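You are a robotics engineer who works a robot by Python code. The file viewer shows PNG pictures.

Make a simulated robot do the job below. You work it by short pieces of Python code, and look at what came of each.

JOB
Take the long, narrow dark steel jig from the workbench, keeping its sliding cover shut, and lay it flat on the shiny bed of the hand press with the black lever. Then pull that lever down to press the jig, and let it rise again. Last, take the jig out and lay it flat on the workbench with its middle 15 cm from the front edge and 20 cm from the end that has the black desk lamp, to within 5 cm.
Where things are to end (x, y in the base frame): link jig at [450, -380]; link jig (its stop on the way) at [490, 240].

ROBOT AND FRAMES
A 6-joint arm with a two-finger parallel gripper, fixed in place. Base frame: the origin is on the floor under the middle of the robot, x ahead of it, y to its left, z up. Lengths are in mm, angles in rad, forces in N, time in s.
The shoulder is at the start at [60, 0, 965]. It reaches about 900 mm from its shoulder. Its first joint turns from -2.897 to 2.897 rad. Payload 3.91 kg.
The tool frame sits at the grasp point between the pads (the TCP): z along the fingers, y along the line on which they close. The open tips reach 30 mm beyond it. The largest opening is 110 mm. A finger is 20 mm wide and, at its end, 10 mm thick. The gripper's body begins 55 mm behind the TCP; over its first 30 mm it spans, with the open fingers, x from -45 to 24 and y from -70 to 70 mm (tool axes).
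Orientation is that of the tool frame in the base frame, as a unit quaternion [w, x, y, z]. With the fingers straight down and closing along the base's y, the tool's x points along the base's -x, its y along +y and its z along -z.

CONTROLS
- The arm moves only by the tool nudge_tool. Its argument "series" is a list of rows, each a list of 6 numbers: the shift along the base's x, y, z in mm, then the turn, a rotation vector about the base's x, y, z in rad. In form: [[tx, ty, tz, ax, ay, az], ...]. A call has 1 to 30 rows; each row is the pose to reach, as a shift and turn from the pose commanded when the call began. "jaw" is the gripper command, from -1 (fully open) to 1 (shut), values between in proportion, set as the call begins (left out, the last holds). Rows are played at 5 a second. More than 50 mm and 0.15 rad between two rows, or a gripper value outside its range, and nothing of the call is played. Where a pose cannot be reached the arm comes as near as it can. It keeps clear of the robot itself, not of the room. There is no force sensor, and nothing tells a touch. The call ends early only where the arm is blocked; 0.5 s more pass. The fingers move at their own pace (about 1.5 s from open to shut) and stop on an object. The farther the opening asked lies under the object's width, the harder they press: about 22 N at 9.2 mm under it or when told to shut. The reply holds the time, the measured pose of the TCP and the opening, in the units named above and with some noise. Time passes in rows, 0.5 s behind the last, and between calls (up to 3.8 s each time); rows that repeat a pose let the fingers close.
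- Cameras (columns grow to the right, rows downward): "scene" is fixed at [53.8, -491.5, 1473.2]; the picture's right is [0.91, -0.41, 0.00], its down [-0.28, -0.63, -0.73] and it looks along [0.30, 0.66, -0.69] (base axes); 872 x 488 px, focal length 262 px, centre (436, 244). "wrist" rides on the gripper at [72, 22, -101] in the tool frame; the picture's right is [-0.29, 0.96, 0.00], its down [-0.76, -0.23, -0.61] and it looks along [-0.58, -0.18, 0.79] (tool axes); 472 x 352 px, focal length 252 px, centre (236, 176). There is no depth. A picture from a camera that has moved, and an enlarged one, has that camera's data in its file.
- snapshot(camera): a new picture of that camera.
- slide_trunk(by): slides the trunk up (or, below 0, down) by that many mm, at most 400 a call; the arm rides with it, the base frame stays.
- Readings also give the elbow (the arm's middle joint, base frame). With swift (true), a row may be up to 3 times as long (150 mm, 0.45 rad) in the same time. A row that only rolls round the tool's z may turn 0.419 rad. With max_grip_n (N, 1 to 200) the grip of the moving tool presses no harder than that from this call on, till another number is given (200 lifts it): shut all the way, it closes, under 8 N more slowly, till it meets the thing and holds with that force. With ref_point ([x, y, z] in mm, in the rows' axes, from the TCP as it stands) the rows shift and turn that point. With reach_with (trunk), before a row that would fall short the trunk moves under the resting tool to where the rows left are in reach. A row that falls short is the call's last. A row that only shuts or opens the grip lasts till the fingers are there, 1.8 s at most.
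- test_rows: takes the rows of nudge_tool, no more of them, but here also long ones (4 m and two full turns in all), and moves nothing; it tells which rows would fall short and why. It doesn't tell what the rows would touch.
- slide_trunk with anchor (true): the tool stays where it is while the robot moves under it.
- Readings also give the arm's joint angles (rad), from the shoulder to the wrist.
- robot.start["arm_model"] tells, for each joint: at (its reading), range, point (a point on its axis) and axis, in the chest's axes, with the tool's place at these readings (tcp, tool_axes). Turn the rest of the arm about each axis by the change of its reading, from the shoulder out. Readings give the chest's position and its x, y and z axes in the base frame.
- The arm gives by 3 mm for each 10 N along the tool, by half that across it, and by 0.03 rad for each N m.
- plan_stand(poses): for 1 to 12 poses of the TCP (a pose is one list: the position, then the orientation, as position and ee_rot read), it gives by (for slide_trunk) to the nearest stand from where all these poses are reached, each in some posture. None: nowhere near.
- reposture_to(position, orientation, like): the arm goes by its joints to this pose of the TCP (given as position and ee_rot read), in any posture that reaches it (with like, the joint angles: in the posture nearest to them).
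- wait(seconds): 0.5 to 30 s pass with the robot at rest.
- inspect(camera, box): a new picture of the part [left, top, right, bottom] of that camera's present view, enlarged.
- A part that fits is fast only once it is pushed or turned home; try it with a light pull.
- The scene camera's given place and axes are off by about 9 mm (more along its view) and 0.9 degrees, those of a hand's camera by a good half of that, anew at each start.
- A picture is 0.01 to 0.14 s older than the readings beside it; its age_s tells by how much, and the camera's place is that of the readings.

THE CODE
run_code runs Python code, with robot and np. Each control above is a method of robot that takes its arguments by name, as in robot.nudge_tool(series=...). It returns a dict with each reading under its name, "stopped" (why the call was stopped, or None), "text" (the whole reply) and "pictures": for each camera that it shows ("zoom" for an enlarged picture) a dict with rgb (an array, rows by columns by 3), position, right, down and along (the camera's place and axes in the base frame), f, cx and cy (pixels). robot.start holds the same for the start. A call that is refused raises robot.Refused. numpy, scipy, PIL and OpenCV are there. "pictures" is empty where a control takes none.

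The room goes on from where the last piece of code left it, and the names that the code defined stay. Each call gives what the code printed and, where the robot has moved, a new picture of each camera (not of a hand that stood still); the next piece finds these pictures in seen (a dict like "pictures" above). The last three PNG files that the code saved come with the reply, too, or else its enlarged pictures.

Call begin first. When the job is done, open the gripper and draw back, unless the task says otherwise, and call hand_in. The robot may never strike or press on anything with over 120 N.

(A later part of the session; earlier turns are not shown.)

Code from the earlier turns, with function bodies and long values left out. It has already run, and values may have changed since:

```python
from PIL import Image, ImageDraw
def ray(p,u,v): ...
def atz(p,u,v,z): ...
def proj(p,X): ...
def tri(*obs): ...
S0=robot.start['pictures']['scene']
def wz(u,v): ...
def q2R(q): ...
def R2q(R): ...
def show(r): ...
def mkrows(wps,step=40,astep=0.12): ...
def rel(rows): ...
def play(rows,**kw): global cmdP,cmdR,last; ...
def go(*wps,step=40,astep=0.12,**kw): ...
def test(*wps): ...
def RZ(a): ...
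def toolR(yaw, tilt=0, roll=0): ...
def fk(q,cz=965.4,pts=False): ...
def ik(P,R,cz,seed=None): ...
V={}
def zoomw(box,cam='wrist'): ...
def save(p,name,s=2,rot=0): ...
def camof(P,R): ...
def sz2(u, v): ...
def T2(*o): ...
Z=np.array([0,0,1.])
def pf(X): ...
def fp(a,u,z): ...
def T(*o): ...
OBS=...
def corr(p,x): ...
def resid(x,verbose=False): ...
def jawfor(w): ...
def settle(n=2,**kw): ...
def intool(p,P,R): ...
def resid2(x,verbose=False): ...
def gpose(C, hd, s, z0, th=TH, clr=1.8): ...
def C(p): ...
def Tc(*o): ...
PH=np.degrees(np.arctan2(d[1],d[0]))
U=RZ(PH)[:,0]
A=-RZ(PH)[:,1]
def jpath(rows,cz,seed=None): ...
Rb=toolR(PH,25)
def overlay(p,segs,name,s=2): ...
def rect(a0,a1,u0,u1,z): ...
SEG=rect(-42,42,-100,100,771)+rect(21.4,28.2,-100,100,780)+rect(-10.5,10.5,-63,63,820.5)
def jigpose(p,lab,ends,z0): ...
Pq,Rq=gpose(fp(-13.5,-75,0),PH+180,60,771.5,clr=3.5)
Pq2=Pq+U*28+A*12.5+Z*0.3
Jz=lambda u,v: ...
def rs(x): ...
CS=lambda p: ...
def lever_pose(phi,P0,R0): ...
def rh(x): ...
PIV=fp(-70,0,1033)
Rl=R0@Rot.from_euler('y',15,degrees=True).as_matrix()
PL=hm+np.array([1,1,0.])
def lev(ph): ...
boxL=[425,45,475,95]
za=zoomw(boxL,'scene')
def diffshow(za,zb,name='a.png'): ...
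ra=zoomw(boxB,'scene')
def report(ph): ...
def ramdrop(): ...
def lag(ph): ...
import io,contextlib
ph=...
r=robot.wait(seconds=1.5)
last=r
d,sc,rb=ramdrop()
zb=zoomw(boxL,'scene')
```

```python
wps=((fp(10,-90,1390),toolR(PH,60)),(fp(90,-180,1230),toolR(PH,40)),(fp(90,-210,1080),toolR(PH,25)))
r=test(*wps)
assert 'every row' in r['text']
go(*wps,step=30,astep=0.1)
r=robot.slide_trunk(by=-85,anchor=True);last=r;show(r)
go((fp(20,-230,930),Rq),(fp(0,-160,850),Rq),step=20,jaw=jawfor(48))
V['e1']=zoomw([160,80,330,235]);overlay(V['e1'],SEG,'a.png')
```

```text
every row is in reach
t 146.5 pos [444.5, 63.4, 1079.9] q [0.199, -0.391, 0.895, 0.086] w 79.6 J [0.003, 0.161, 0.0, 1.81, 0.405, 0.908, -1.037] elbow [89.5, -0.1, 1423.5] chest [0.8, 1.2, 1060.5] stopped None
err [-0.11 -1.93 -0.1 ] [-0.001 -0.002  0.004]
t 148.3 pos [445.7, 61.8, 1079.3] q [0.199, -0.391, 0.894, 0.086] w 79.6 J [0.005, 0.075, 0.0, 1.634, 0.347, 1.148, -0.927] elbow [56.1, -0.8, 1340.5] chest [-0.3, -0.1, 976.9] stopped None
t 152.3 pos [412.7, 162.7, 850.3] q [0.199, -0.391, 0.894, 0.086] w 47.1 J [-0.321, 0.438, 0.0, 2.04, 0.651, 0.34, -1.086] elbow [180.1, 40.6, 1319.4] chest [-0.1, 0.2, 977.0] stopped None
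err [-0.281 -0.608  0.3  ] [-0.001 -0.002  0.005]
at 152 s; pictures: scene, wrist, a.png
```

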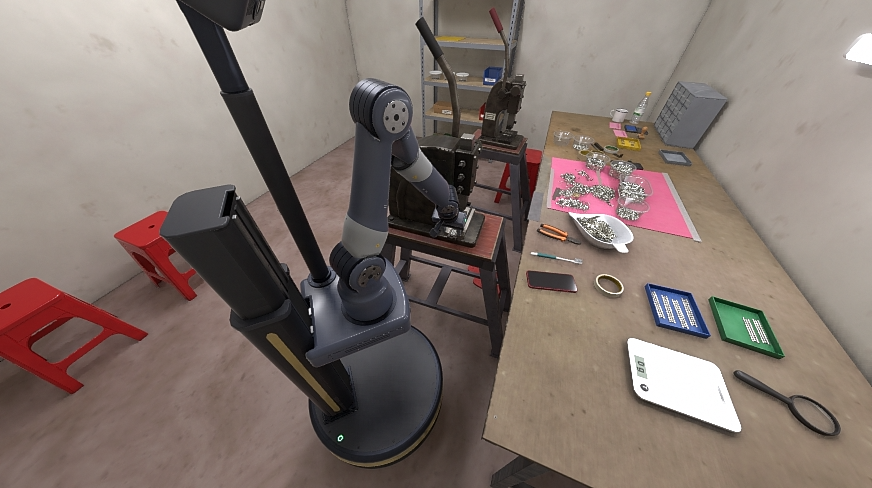

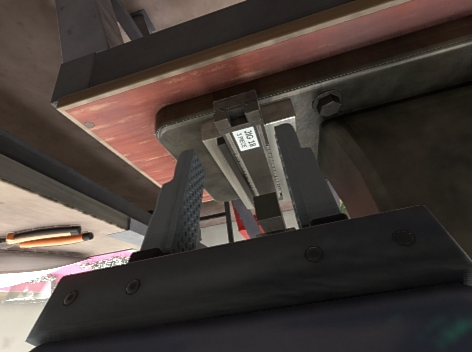

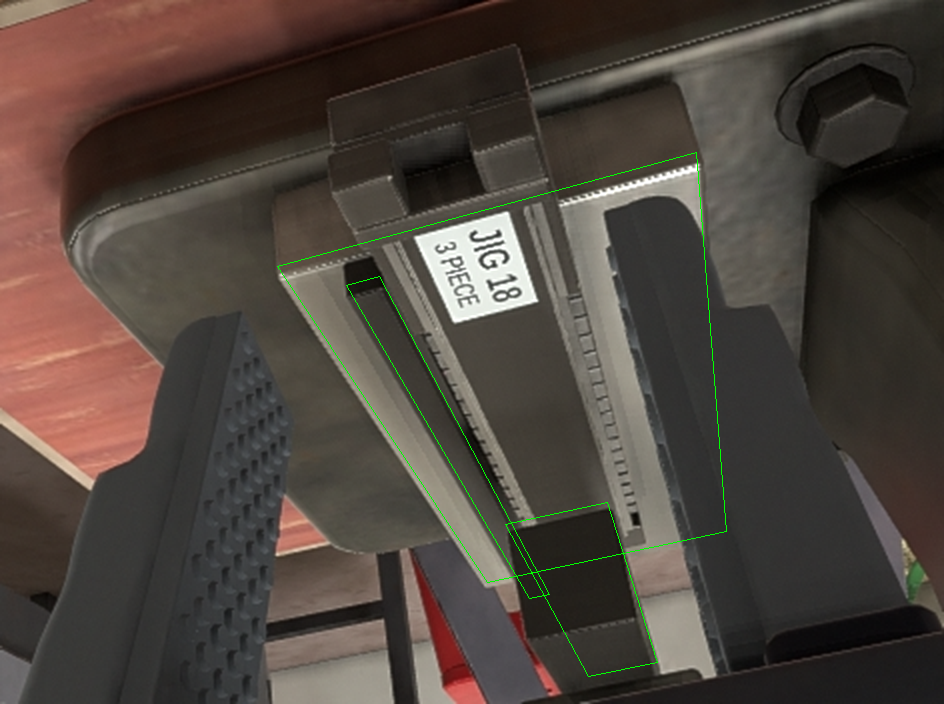

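```python
go((Pq2-U*12+Z*25,Rq),step=10)
go((Pq2-Z*0.3,Rq),step=5)
settle(1,jaw=1.0);settle(3)
V['e2']=zoomw([160,60,360,240]);save(V['e2'],'b.png')
go((Pq+U*14+A*12.5,Rq),(Pq-A*0.5,Rq),step=4)
settle(4,jaw=jawfor(46))
go((Pq-U*8+Z*22,Rq),step=6)
go((fp(-13,-160,835),Rb),step=12)
V['e3']=zoomw([150,80,330,235]);overlay(V['e3'],SEG,'a.png')
```

```text
t 153.7 pos [431.3, 182.6, 829.3] q [0.198, -0.392, 0.894, 0.085] w 47.1 J [-0.365, 0.536, 0.0, 1.974, 0.682, 0.3, -1.082] elbow [208.8, 56.3, 1306.7] chest [0.0, 0.2, 977.0] stopped None
err [-0.285 -2.085 -2.415] [-0.004 -0.001  0.006]
t 155.3 pos [440.4, 191.5, 805.6] q [0.198, -0.392, 0.894, 0.085] w 47.1 J [-0.379, 0.621, 0.0, 1.944, 0.808, 0.253, -1.201] elbow [233.0, 70.7, 1288.8] chest [0.1, 0.3, 977.0] stopped None
err [ 0.623 -1.954 -0.815] [-0.004 -0.001  0.006]
t 156.0 pos [440.4, 191.8, 805.7] q [0.198, -0.388, 0.896, 0.085] w 31.9 J [-0.382, 0.621, 0.0, 1.943, 0.792, 0.251, -1.176] elbow [236.4, 70.7, 1287.5] chest [-0.1, 0.2, 977.0] stopped None
err [ 0.623 -1.654 -0.715] [-0.002  0.    -0.002]
t 156.7 pos [440.0, 192.6, 805.6] q [0.198, -0.388, 0.896, 0.085] w 31.9 J [-0.382, 0.621, 0.0, 1.943, 0.796, 0.251, -1.182] elbow [236.4, 70.7, 1287.5] chest [0.0, 0.2, 977.0] stopped None
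err [ 0.223 -0.854 -0.815] [-0.002  0.    -0.002]
t 158.8 pos [411.1, 180.3, 806.2] q [0.199, -0.388, 0.896, 0.086] w 31.9 J [-0.38, 0.576, 0.0, 2.046, 0.984, 0.213, -1.374] elbow [221.3, 61.2, 1297.2] chest [0.0, 0.3, 977.0] stopped None
err [-0.063 -1.569 -0.215] [ 0.    -0.001 -0.002]
t 160.0 pos [411.7, 179.5, 804.9] q [0.198, -0.388, 0.896, 0.085] w 46.0 J [-0.38, 0.578, 0.0, 2.044, 0.984, 0.215, -1.374] elbow [221.3, 63.9, 1298.7] chest [0.0, 0.3, 977.0] stopped None
err [ 0.537 -2.369 -1.515] [-0.002  0.    -0.002]
t 161.3 pos [406.6, 174.6, 827.5] q [0.198, -0.388, 0.896, 0.085] w 46.0 J [-0.368, 0.496, 0.0, 2.061, 0.784, 0.26, -1.178] elbow [197.0, 55.1, 1310.0] chest [0.0, 0.2, 977.0] stopped None
err [ 0.533 -1.082 -0.915] [-0.002  0.    -0.002]
t 161.9 pos [404.8, 171.7, 836.1] q [0.198, -0.388, 0.896, 0.085] w 46.0 J [-0.361, 0.469, 0.0, 2.07, 0.747, 0.274, -1.147] elbow [187.3, 50.4, 1314.5] chest [-0.1, 0.2, 977.0] stopped None
err [ 1.318 -0.483  1.1  ] [-0.002  0.    -0.002]
at 162 s; pictures: scene, wrist, b.png, a.png
```

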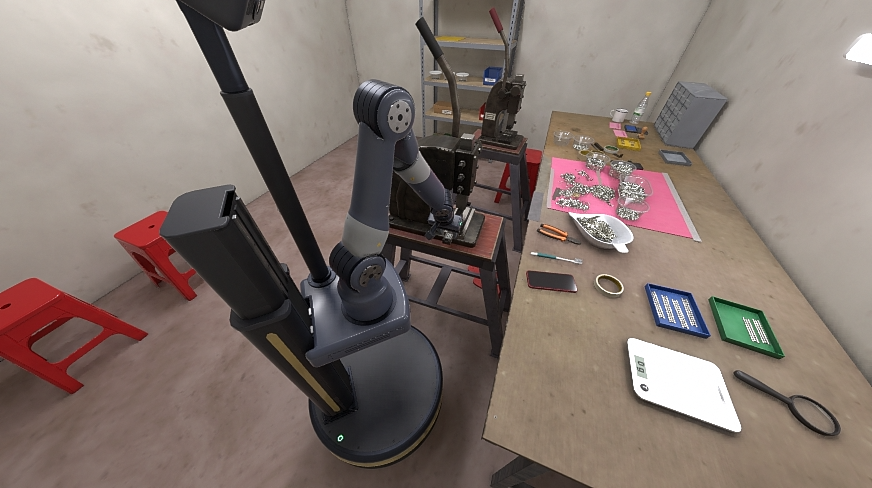

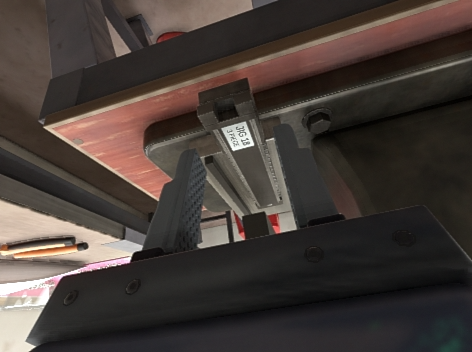

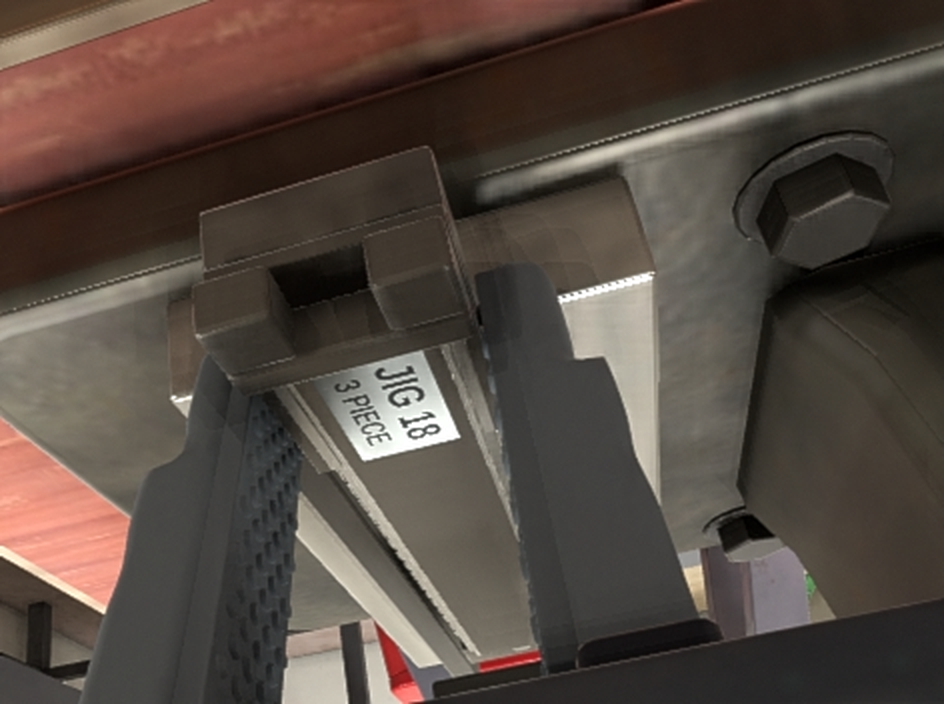

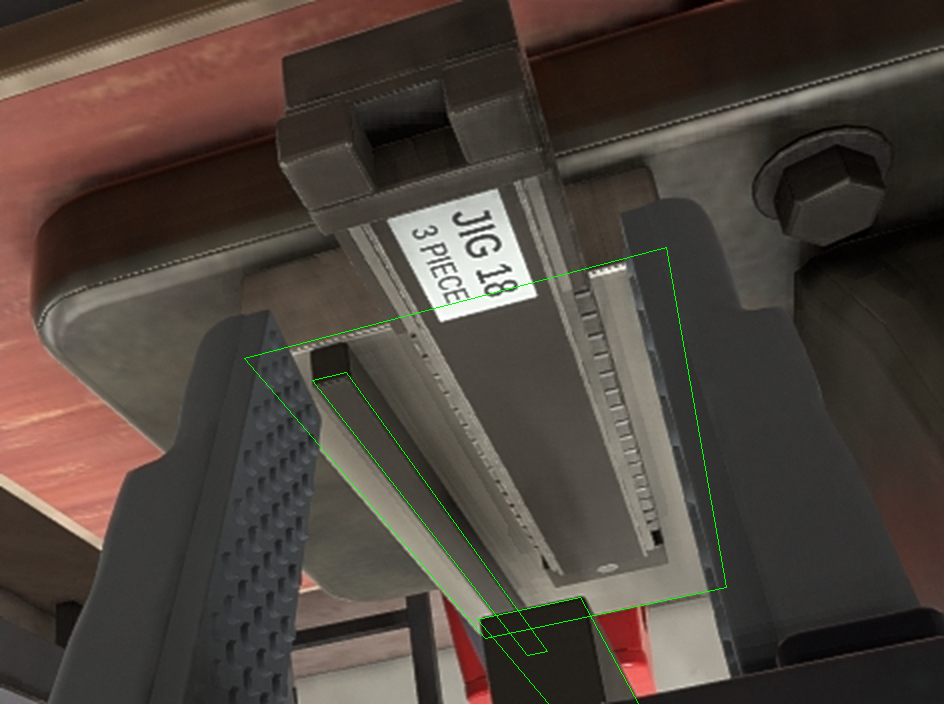

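```python
c,h,ln=jigpose(V['e3'],[(386,219),(497,188),(537,296),(439,322)],[(556,588),(667,563)],771.5);print(pf(c),h,ln)
go((fp(-13.3,-100,830),Rb),step=12,jaw=jawfor(39))
go((fp(-13.3,-90,812),Rb),step=5)
go((fp(-13.3,-90,805),Rb),step=3)
V['e4']=robot.snapshot(camera='wrist')['pictures']['wrist'];save(V['e4'],'a.png')
```

```text
[-10.972 -76.276   0.   ] -133.01391744265013 157.13723011330308
t 163.5 pos [444.0, 214.2, 830.1] q [0.198, -0.388, 0.896, 0.085] w 39.0 J [-0.436, 0.576, 0.0, 1.897, 0.546, 0.302, -0.874] elbow [217.9, 72.0, 1299.1] chest [0.0, 0.3, 977.0] stopped None
err [-0.224 -2.03   0.1  ] [-0.002  0.    -0.002]
t 165.0 pos [450.9, 222.5, 811.5] q [0.198, -0.388, 0.896, 0.085] w 39.0 J [-0.447, 0.641, 0.0, 1.869, 0.604, 0.269, -0.925] elbow [234.6, 83.1, 1287.9] chest [0.1, 0.4, 977.0] stopped None
err [-0.151 -1.037 -0.5  ] [-0.002  0.    -0.002]
t 165.9 pos [452.1, 220.9, 803.9] q [0.198, -0.388, 0.896, 0.085] w 39.0 J [-0.445, 0.66, 0.0, 1.869, 0.649, 0.251, -0.974] elbow [239.0, 84.0, 1283.0] chest [0.1, 0.4, 977.0] stopped None
err [ 1.049 -2.637 -1.1  ] [-0.002  0.    -0.002]
at 166 s; pictures: scene, wrist, a.png
```

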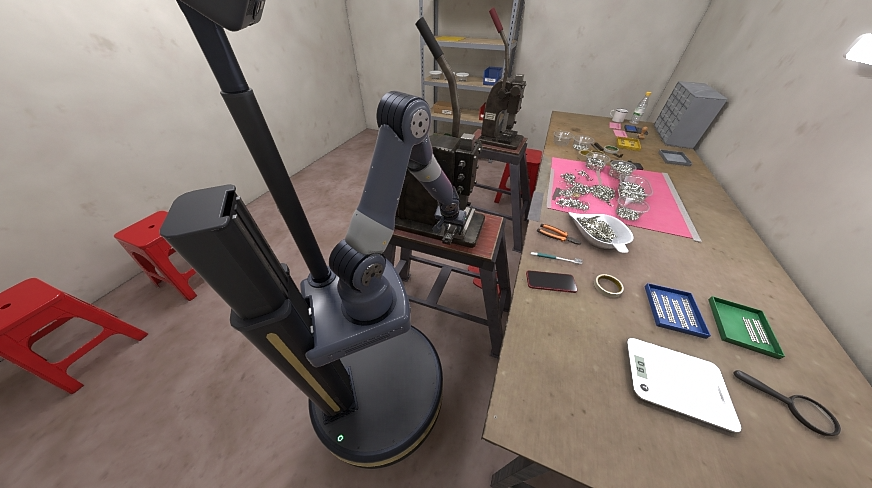

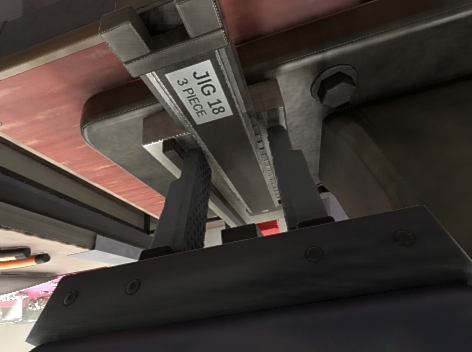

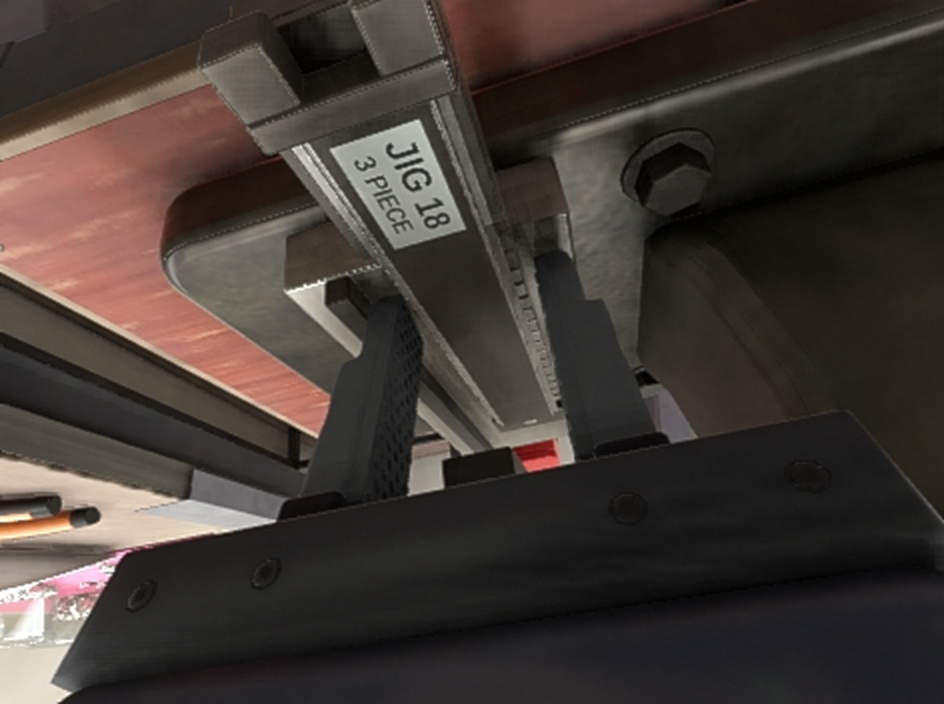

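```python
settle(1,jaw=1.0);settle(4)
go((fp(-13.3,-90,817),Rb),step=3);settle(4)
V['e5']=robot.snapshot(camera='wrist')['pictures']['wrist'];save(V['e5'],'a.png')
```

```text
t 166.5 pos [451.7, 222.4, 804.4] q [0.197, -0.387, 0.897, 0.085] w 32.0 J [-0.447, 0.658, 0.0, 1.871, 0.648, 0.253, -0.969] elbow [239.0, 84.0, 1283.0] chest [0.1, 0.3, 977.0] stopped None
err [ 0.649 -1.137 -0.6  ] [-0.003  0.003 -0.005]
t 167.4 pos [451.8, 222.5, 804.4] q [0.197, -0.388, 0.896, 0.084] w 31.8 J [-0.447, 0.658, 0.0, 1.871, 0.644, 0.255, -0.967] elbow [239.0, 84.0, 1283.0] chest [0.1, 0.4, 977.0] stopped None
err [ 0.749 -1.037 -0.6  ] [-0.005  0.001 -0.003]
t 168.6 pos [452.2, 222.8, 816.4] q [0.198, -0.386, 0.897, 0.087] w 31.8 J [-0.443, 0.627, 0.0, 1.868, 0.583, 0.284, -0.904] elbow [229.1, 81.3, 1289.8] chest [0.4, 0.6, 977.5] stopped None
err [ 1.149 -0.737 -0.6  ] [ 0.002  0.003 -0.006]
t 169.4 pos [452.3, 222.9, 816.2] q [0.198, -0.387, 0.896, 0.087] w 31.8 J [-0.443, 0.627, 0.0, 1.868, 0.585, 0.284, -0.906] elbow [233.2, 82.6, 1289.3] chest [0.4, 0.7, 977.5] stopped None
err [ 1.249 -0.637 -0.8  ] [ 0.002  0.002 -0.003]
at 169 s; pictures: scene, wrist, a.png
```

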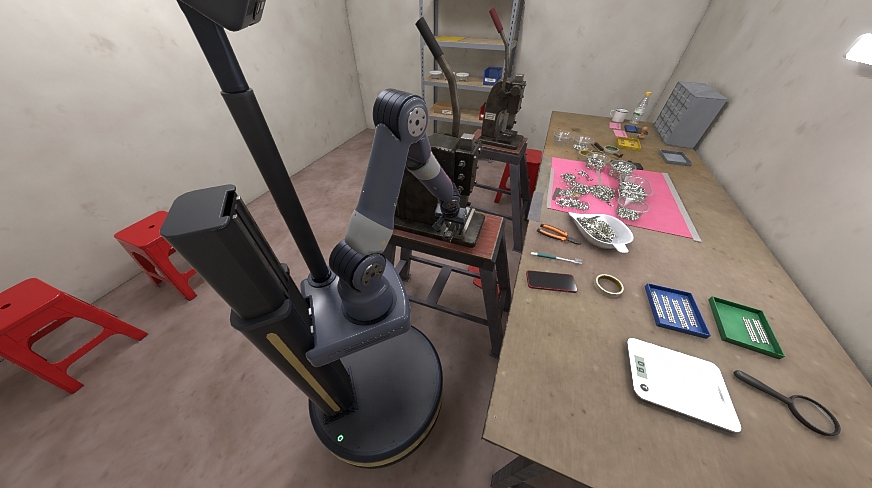

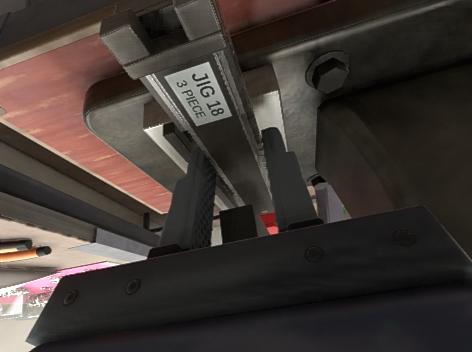

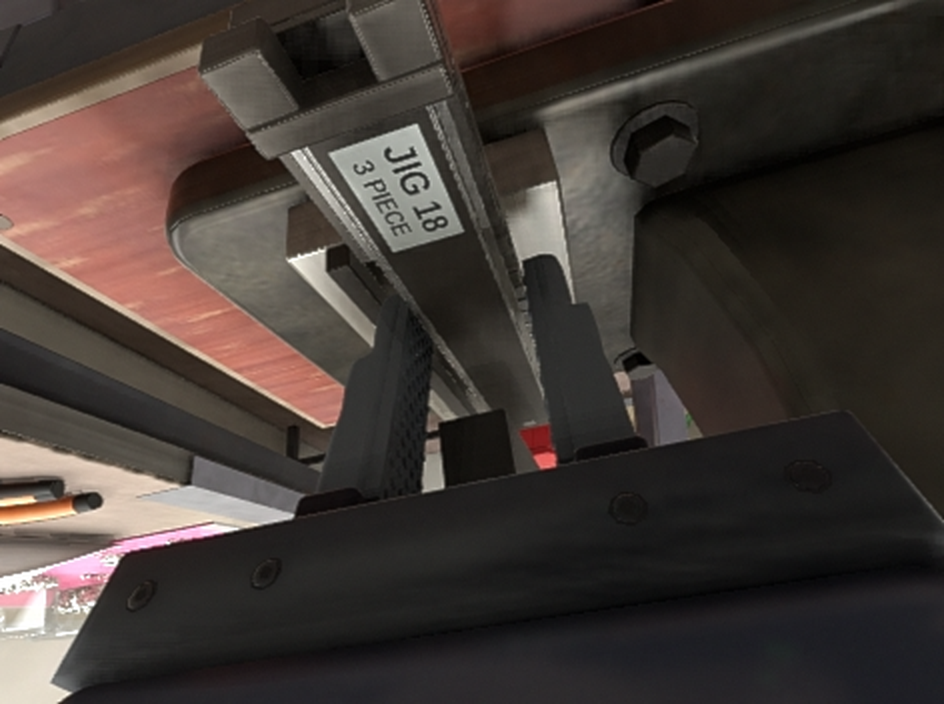

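```python
cs=CS(S0)
cor=Tc(*OBS['corner'])[0]
e1=atz(cs,*Jz(255,0),750);e2=atz(cs,551,111,750);e3=atz(cs,*Jz(503,487),750);c2=atz(cs,*Jz(181,344),750)
print(cor,c2,e1,e2,e3)
fd=(e2-c2)[:2];fd/=np.linalg.norm(fd);print(np.degrees(np.arctan2(fd[1],fd[0])),np.degrees(np.arctan2(*(e3-c2)[1::-1])))
inw=np.array([fd[1],-fd[0]]);print('by words',cor[:2]+200*fd+150*inw)
BH=np.degrees(np.arctan2(fd[1],fd[0]))
TG=np.r_[(cor[:2]+200*fd+150*inw+np.array([450,-380]))/2,0]
Rp=toolR(BH,25);Pp=TG-RZ(BH)[:,0]*16.5+Z*783
wps=((fp(-13.3,-225,817),Rb),(fp(-10,-235,875),Rb),([440,-60,880],toolR(BH,25)),([450,-250,870],Rp),(Pp+Z*60,Rp),(Pp,Rp))
print(jpath(mkrows(wps,50,0.2),977))
go(wps[0],step=10)
go(wps[1],step=15)
go(*wps[2:5],step=20)
V['f1']=robot.snapshot(camera='wrist')['pictures']['wrist'];save(V['f1'],'a.png')
```

```text
[ 211.844 -425.467  749.579] [ 211.642 -426.044  750.   ] [ 344.819 -293.289  750.   ] [1986.464 1363.616  750.   ] [ 324.305 -536.157  750.   ]
45.23849346644878 -44.34421633414887
by words [ 459.183 -389.082]
[[-0.401  0.565  2.     0.787  0.244 -1.155  0.   ]
 [-0.337  0.503  2.129  1.036  0.229 -1.467  0.   ]
 [-0.253  0.446  2.249  1.268  0.239 -1.782  0.   ]
 [-0.236  0.33   2.245  0.887  0.304 -1.402  0.   ]
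 [-0.219  0.222  2.23   0.658  0.4   -1.173  0.   ]
 [-0.036  0.252  2.184  0.689  0.483 -1.358  0.   ]
 [ 0.123  0.299  2.115  0.684  0.564 -1.482  0.   ]
 [ 0.254  0.356  2.026  0.66   0.64  -1.565  0.   ]
 [ 0.362  0.422  1.921  0.629  0.714 -1.616  0.   ]
 [ 0.482  0.472  1.852  0.611  0.78  -1.705  0.   ]
 [ 0.588  0.531  1.766  0.586  0.846 -1.772  0.   ]
 [ 0.679  0.597  1.664  0.558  0.914 -1.822  0.   ]
 [ 0.757  0.669  1.545  0.531  0.986 -1.857  0.   ]
 [ 0.833  0.754  1.424  0.508  1.048 -1.899  0.   ]
 [ 0.899  0.846  1.282  0.485  1.118 -1.927  0.   ]
 [ 0.957  0.946  1.118  0.463  1.198 -1.944  0.   ]
 [ 0.957  0.995  1.127  0.474  1.146 -1.972  0.   ]
 [ 0.957  1.048  1.129  0.486  1.097 -2.     0.   ]]
t 172.7 pos [358.1, 122.3, 816.4] q [0.198, -0.387, 0.896, 0.087] w 31.8 J [-0.246, 0.442, 0.0, 2.251, 1.26, 0.243, -1.778] elbow [182.8, 31.0, 1319.6] chest [0.1, 0.4, 977.5] stopped None
err [-0.788 -2.591 -0.6  ] [ 0.002  0.002 -0.003]
t 174.0 pos [354.9, 113.1, 874.3] q [0.198, -0.387, 0.896, 0.087] w 31.8 J [-0.211, 0.218, 0.0, 2.232, 0.658, 0.405, -1.178] elbow [109.5, 11.7, 1338.4] chest [-0.0, 0.3, 977.5] stopped None
err [ 0.428 -2.231 -0.7  ] [ 0.002  0.002 -0.003]
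t 180.6 pos [443.7, -399.1, 842.9] q [0.198, -0.375, 0.902, 0.084] w 31.8 J [0.958, 0.948, 0.0, 1.11, 0.457, 1.206, -1.941] elbow [218.7, -228.7, 1214.9] chest [0.5, -1.3, 977.3] stopped None
err [ 0.727 -2.843 -0.1  ] [ 0.     0.004 -0.001]
at 181 s; pictures: scene, wrist, a.png
```

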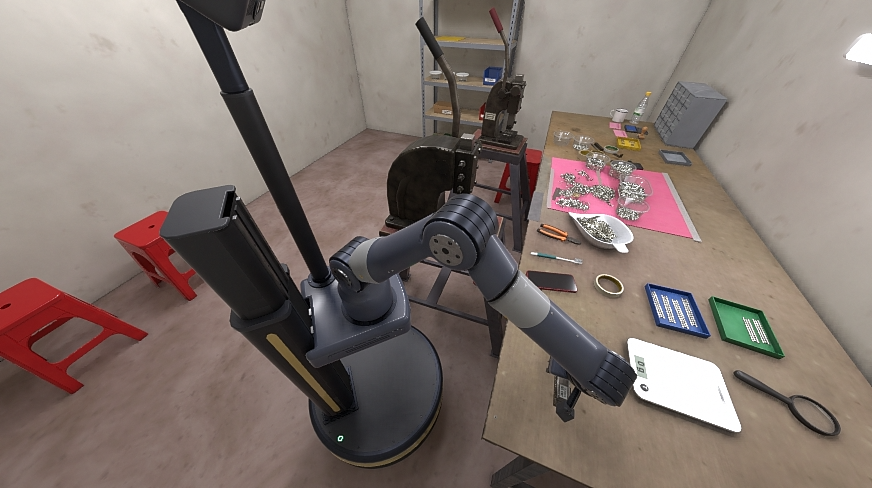

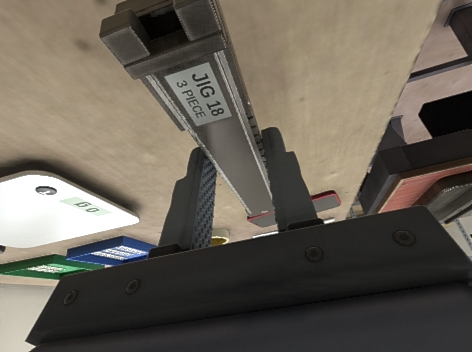

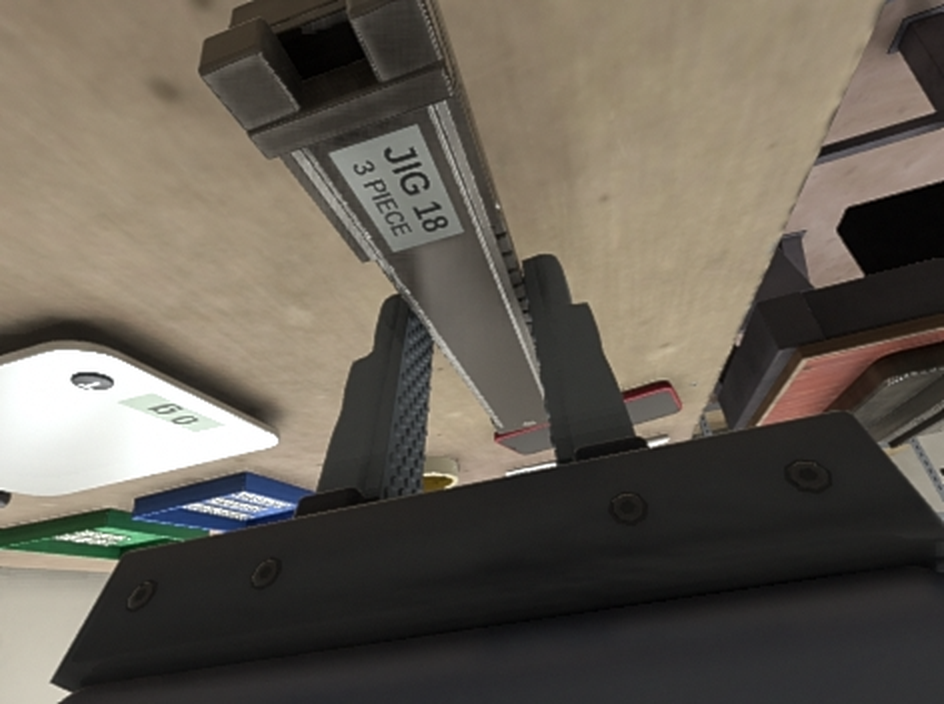

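```python
Pp2=Pp+np.array([-0.7,2.5,0])
go((Pp2+Z*10,Rp),step=10)
for dz in (4,2,0.5,-0.7):
    go((Pp2+Z*dz,Rp),step=2)
settle(4,jaw=jawfor(56))
go((Pp2+Z*30,Rp),step=6)
go((Pp2+Z*130,toolR(BH,0)),step=20,jaw=-1.0)
V['f2']=robot.snapshot(camera='wrist')['pictures']['wrist'];save(V['f2'],'a.png')
```

```text
t 182.1 pos [442.1, -394.7, 792.7] q [0.197, -0.376, 0.902, 0.085] w 31.8 J [0.956, 1.025, 0.0, 1.134, 0.478, 1.114, -1.99] elbow [231.0, -241.3, 1193.8] chest [0.6, -1.4, 977.2] stopped None
err [-0.173 -0.943 -0.3  ] [0.001 0.007 0.001]
t 183.0 pos [442.9, -394.2, 786.6] q [0.198, -0.375, 0.902, 0.084] w 31.8 J [0.955, 1.035, 0.0, 1.138, 0.482, 1.101, -1.995] elbow [230.2, -242.6, 1189.1] chest [0.6, -1.3, 977.2] stopped None
err [ 0.627 -0.443 -0.4  ] [ 0.     0.004 -0.001]
t 183.6 pos [443.2, -395.9, 784.0] q [0.198, -0.375, 0.902, 0.084] w 31.8 J [0.955, 1.042, 0.0, 1.133, 0.482, 1.1, -1.995] elbow [230.9, -243.9, 1188.0] chest [0.6, -1.4, 977.2] stopped None
err [ 0.927 -2.143 -1.   ] [ 0.     0.004 -0.001]
t 184.1 pos [442.1, -395.3, 782.8] q [0.198, -0.375, 0.902, 0.084] w 31.8 J [0.955, 1.042, 0.0, 1.138, 0.482, 1.094, -1.998] elbow [230.9, -243.9, 1188.0] chest [0.5, -1.3, 977.3] stopped None
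err [-0.173 -1.543 -0.7  ] [ 0.     0.004 -0.001]
t 184.5 pos [442.1, -395.4, 782.7] q [0.196, -0.376, 0.902, 0.084] w 31.8 J [0.955, 1.042, 0.0, 1.138, 0.482, 1.094, -1.998] elbow [230.9, -243.9, 1188.0] chest [0.5, -1.3, 977.3] stopped None
err [-0.173 -1.643  0.4  ] [-0.002  0.008  0.001]
t 185.9 pos [442.5, -395.3, 782.3] q [0.196, -0.376, 0.902, 0.084] w 56.0 J [0.955, 1.045, 0.0, 1.134, 0.482, 1.096, -1.997] elbow [233.1, -247.2, 1185.9] chest [0.3, -1.1, 977.3] stopped None
err [ 0.227 -1.543  0.   ] [-0.002  0.008  0.001]
t 187.5 pos [442.2, -393.8, 812.3] q [0.196, -0.376, 0.902, 0.084] w 56.0 J [0.955, 0.99, 0.0, 1.134, 0.469, 1.143, -1.969] elbow [227.7, -234.5, 1204.2] chest [0.2, -1.1, 977.3] stopped None
err [-0.073 -0.043 -0.7  ] [-0.002  0.008  0.001]
t 189.7 pos [443.7, -395.5, 911.7] q [0.0, -0.384, 0.923, 0.001] w 110.0 J [0.803, 0.801, 0.0, 1.091, 0.002, 1.25, -1.592] elbow [225.5, -169.7, 1254.7] chest [0.4, -0.9, 977.3] stopped None
err [ 1.427 -1.743 -1.3  ] [ 0.002  0.001 -0.001]
at 190 s; pictures: scene, wrist, a.png
```

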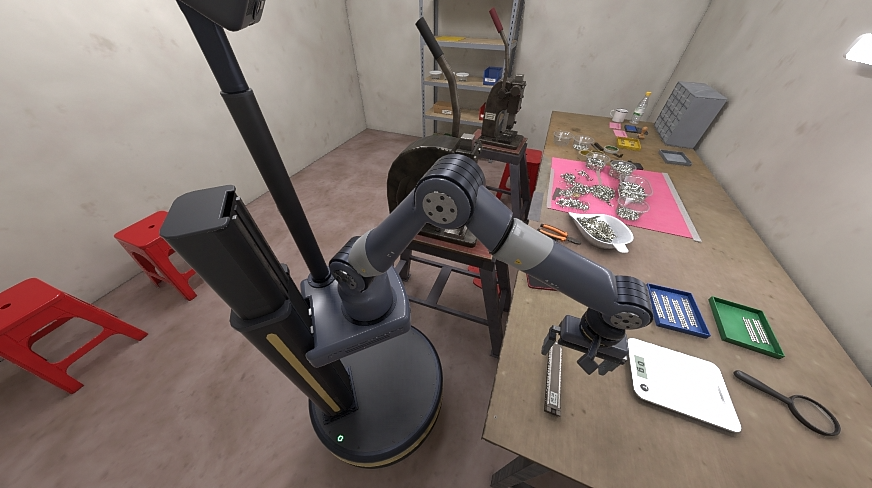

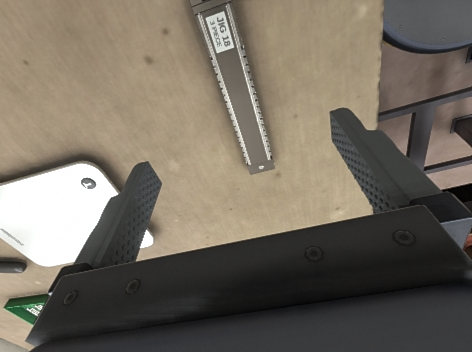

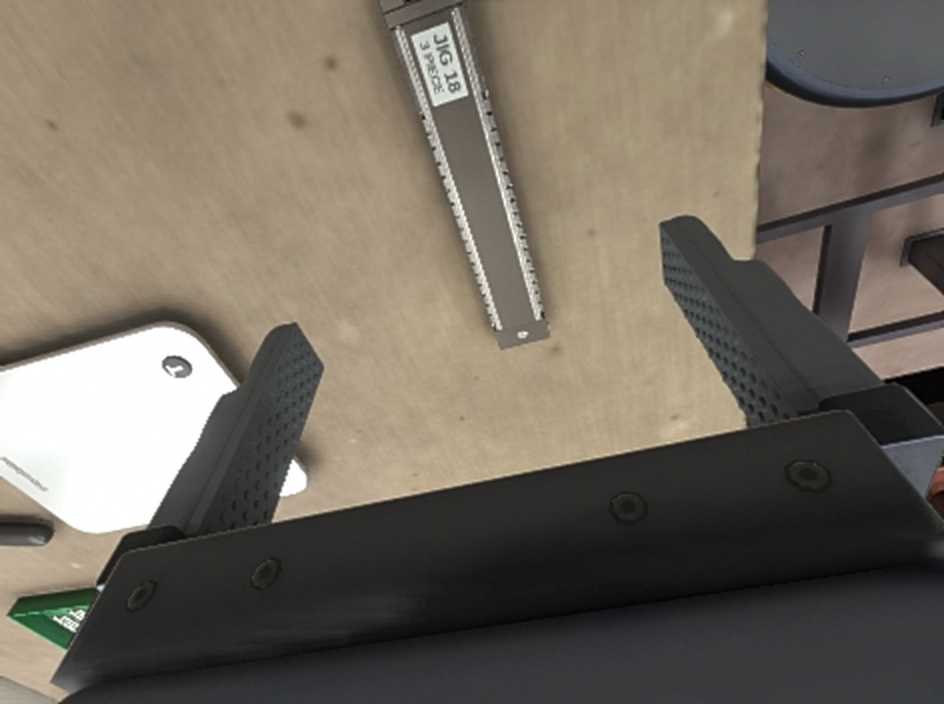

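```python
c,h,ln=jigpose(V['f2'],[(411,36),(447,23),(468,95),(433,107)],[(501,349),(549,338)],750)
print('middle',c,h,ln,'from end',(c[:2]-cor[:2])@fd,'from front',(c[:2]-cor[:2])@inw)
go(([430,-300,1050],toolR(20,0)),([420,-100,1150],toolR(0,0)),step=30)
s1=robot.snapshot(camera='scene')['pictures']['scene']
d=np.abs(s1['rgb'].astype(int)-S0['rgb'].astype(int))
Image.fromarray(np.clip(d*3,0,255).astype('uint8')).save('a.png')
zs=zoomw([495,330,615,440],'scene');save(zs,'b.png',1)
```

```text
middle [ 452.881 -386.032    0.   ] -134.48247282348967 158.85190159936624 from end 197.72854353975777 from front 143.3783966115487
t 193.6 pos [420.4, -101.7, 1148.4] q [-0.002, 0.0, 1.0, 0.0] w 110.0 J [0.276, 0.185, 0.0, 1.257, 0.0, 1.705, -0.274] elbow [94.2, -14.3, 1341.9] chest [-0.1, -0.5, 977.6] stopped None
err [ 0.4 -1.7 -1.6] [ 0.     0.004 -0.   ]
at 194 s; pictures: scene, wrist, a.png, b.png
```

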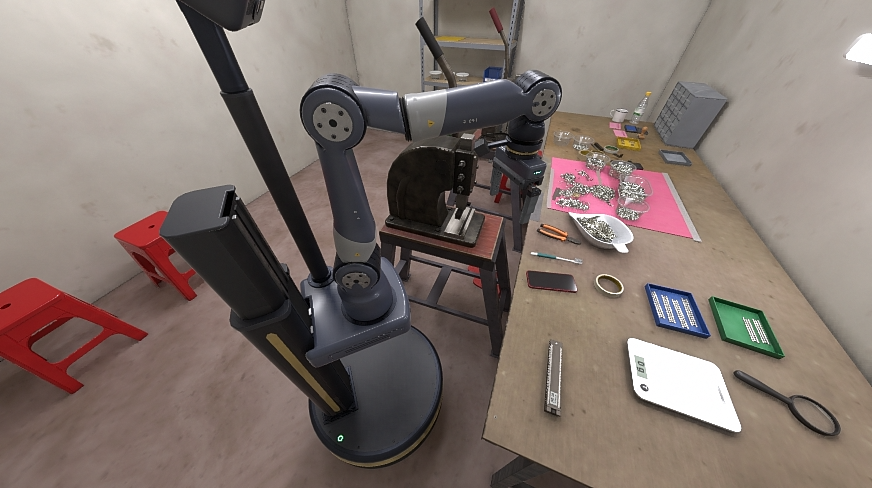

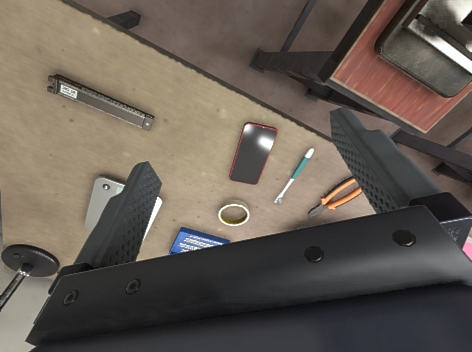

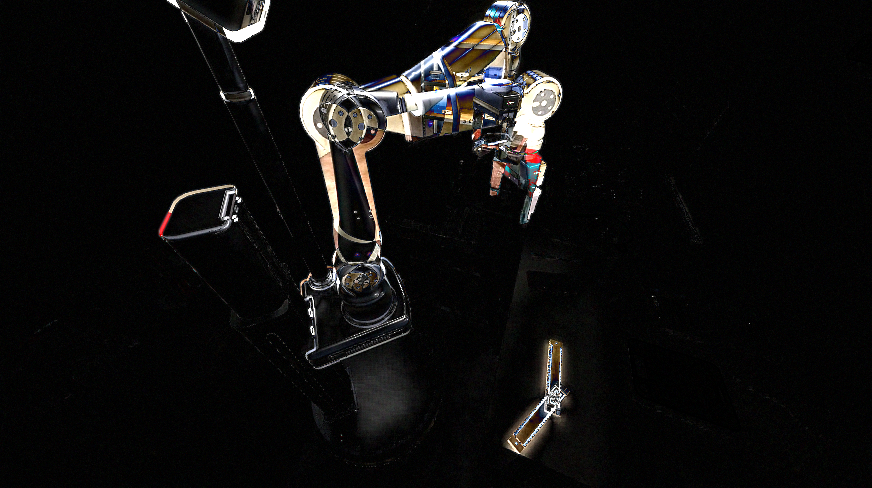

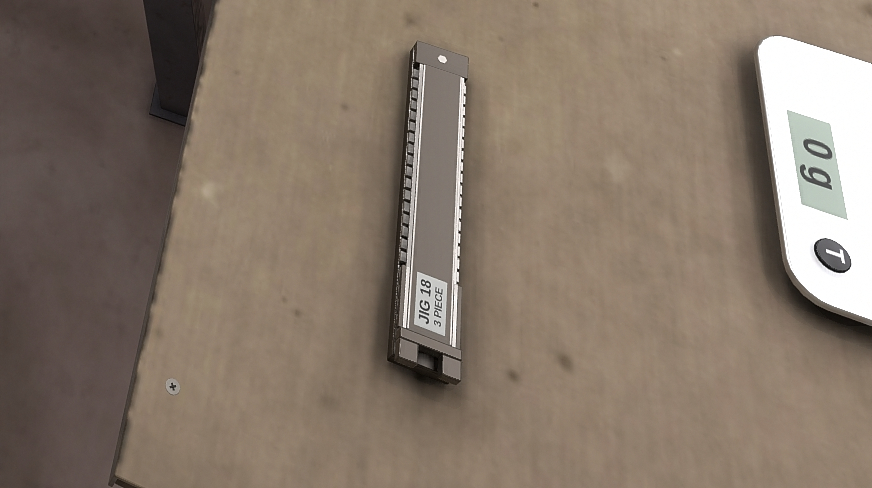

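Request:
hand_in()

```text
Handed in.
```

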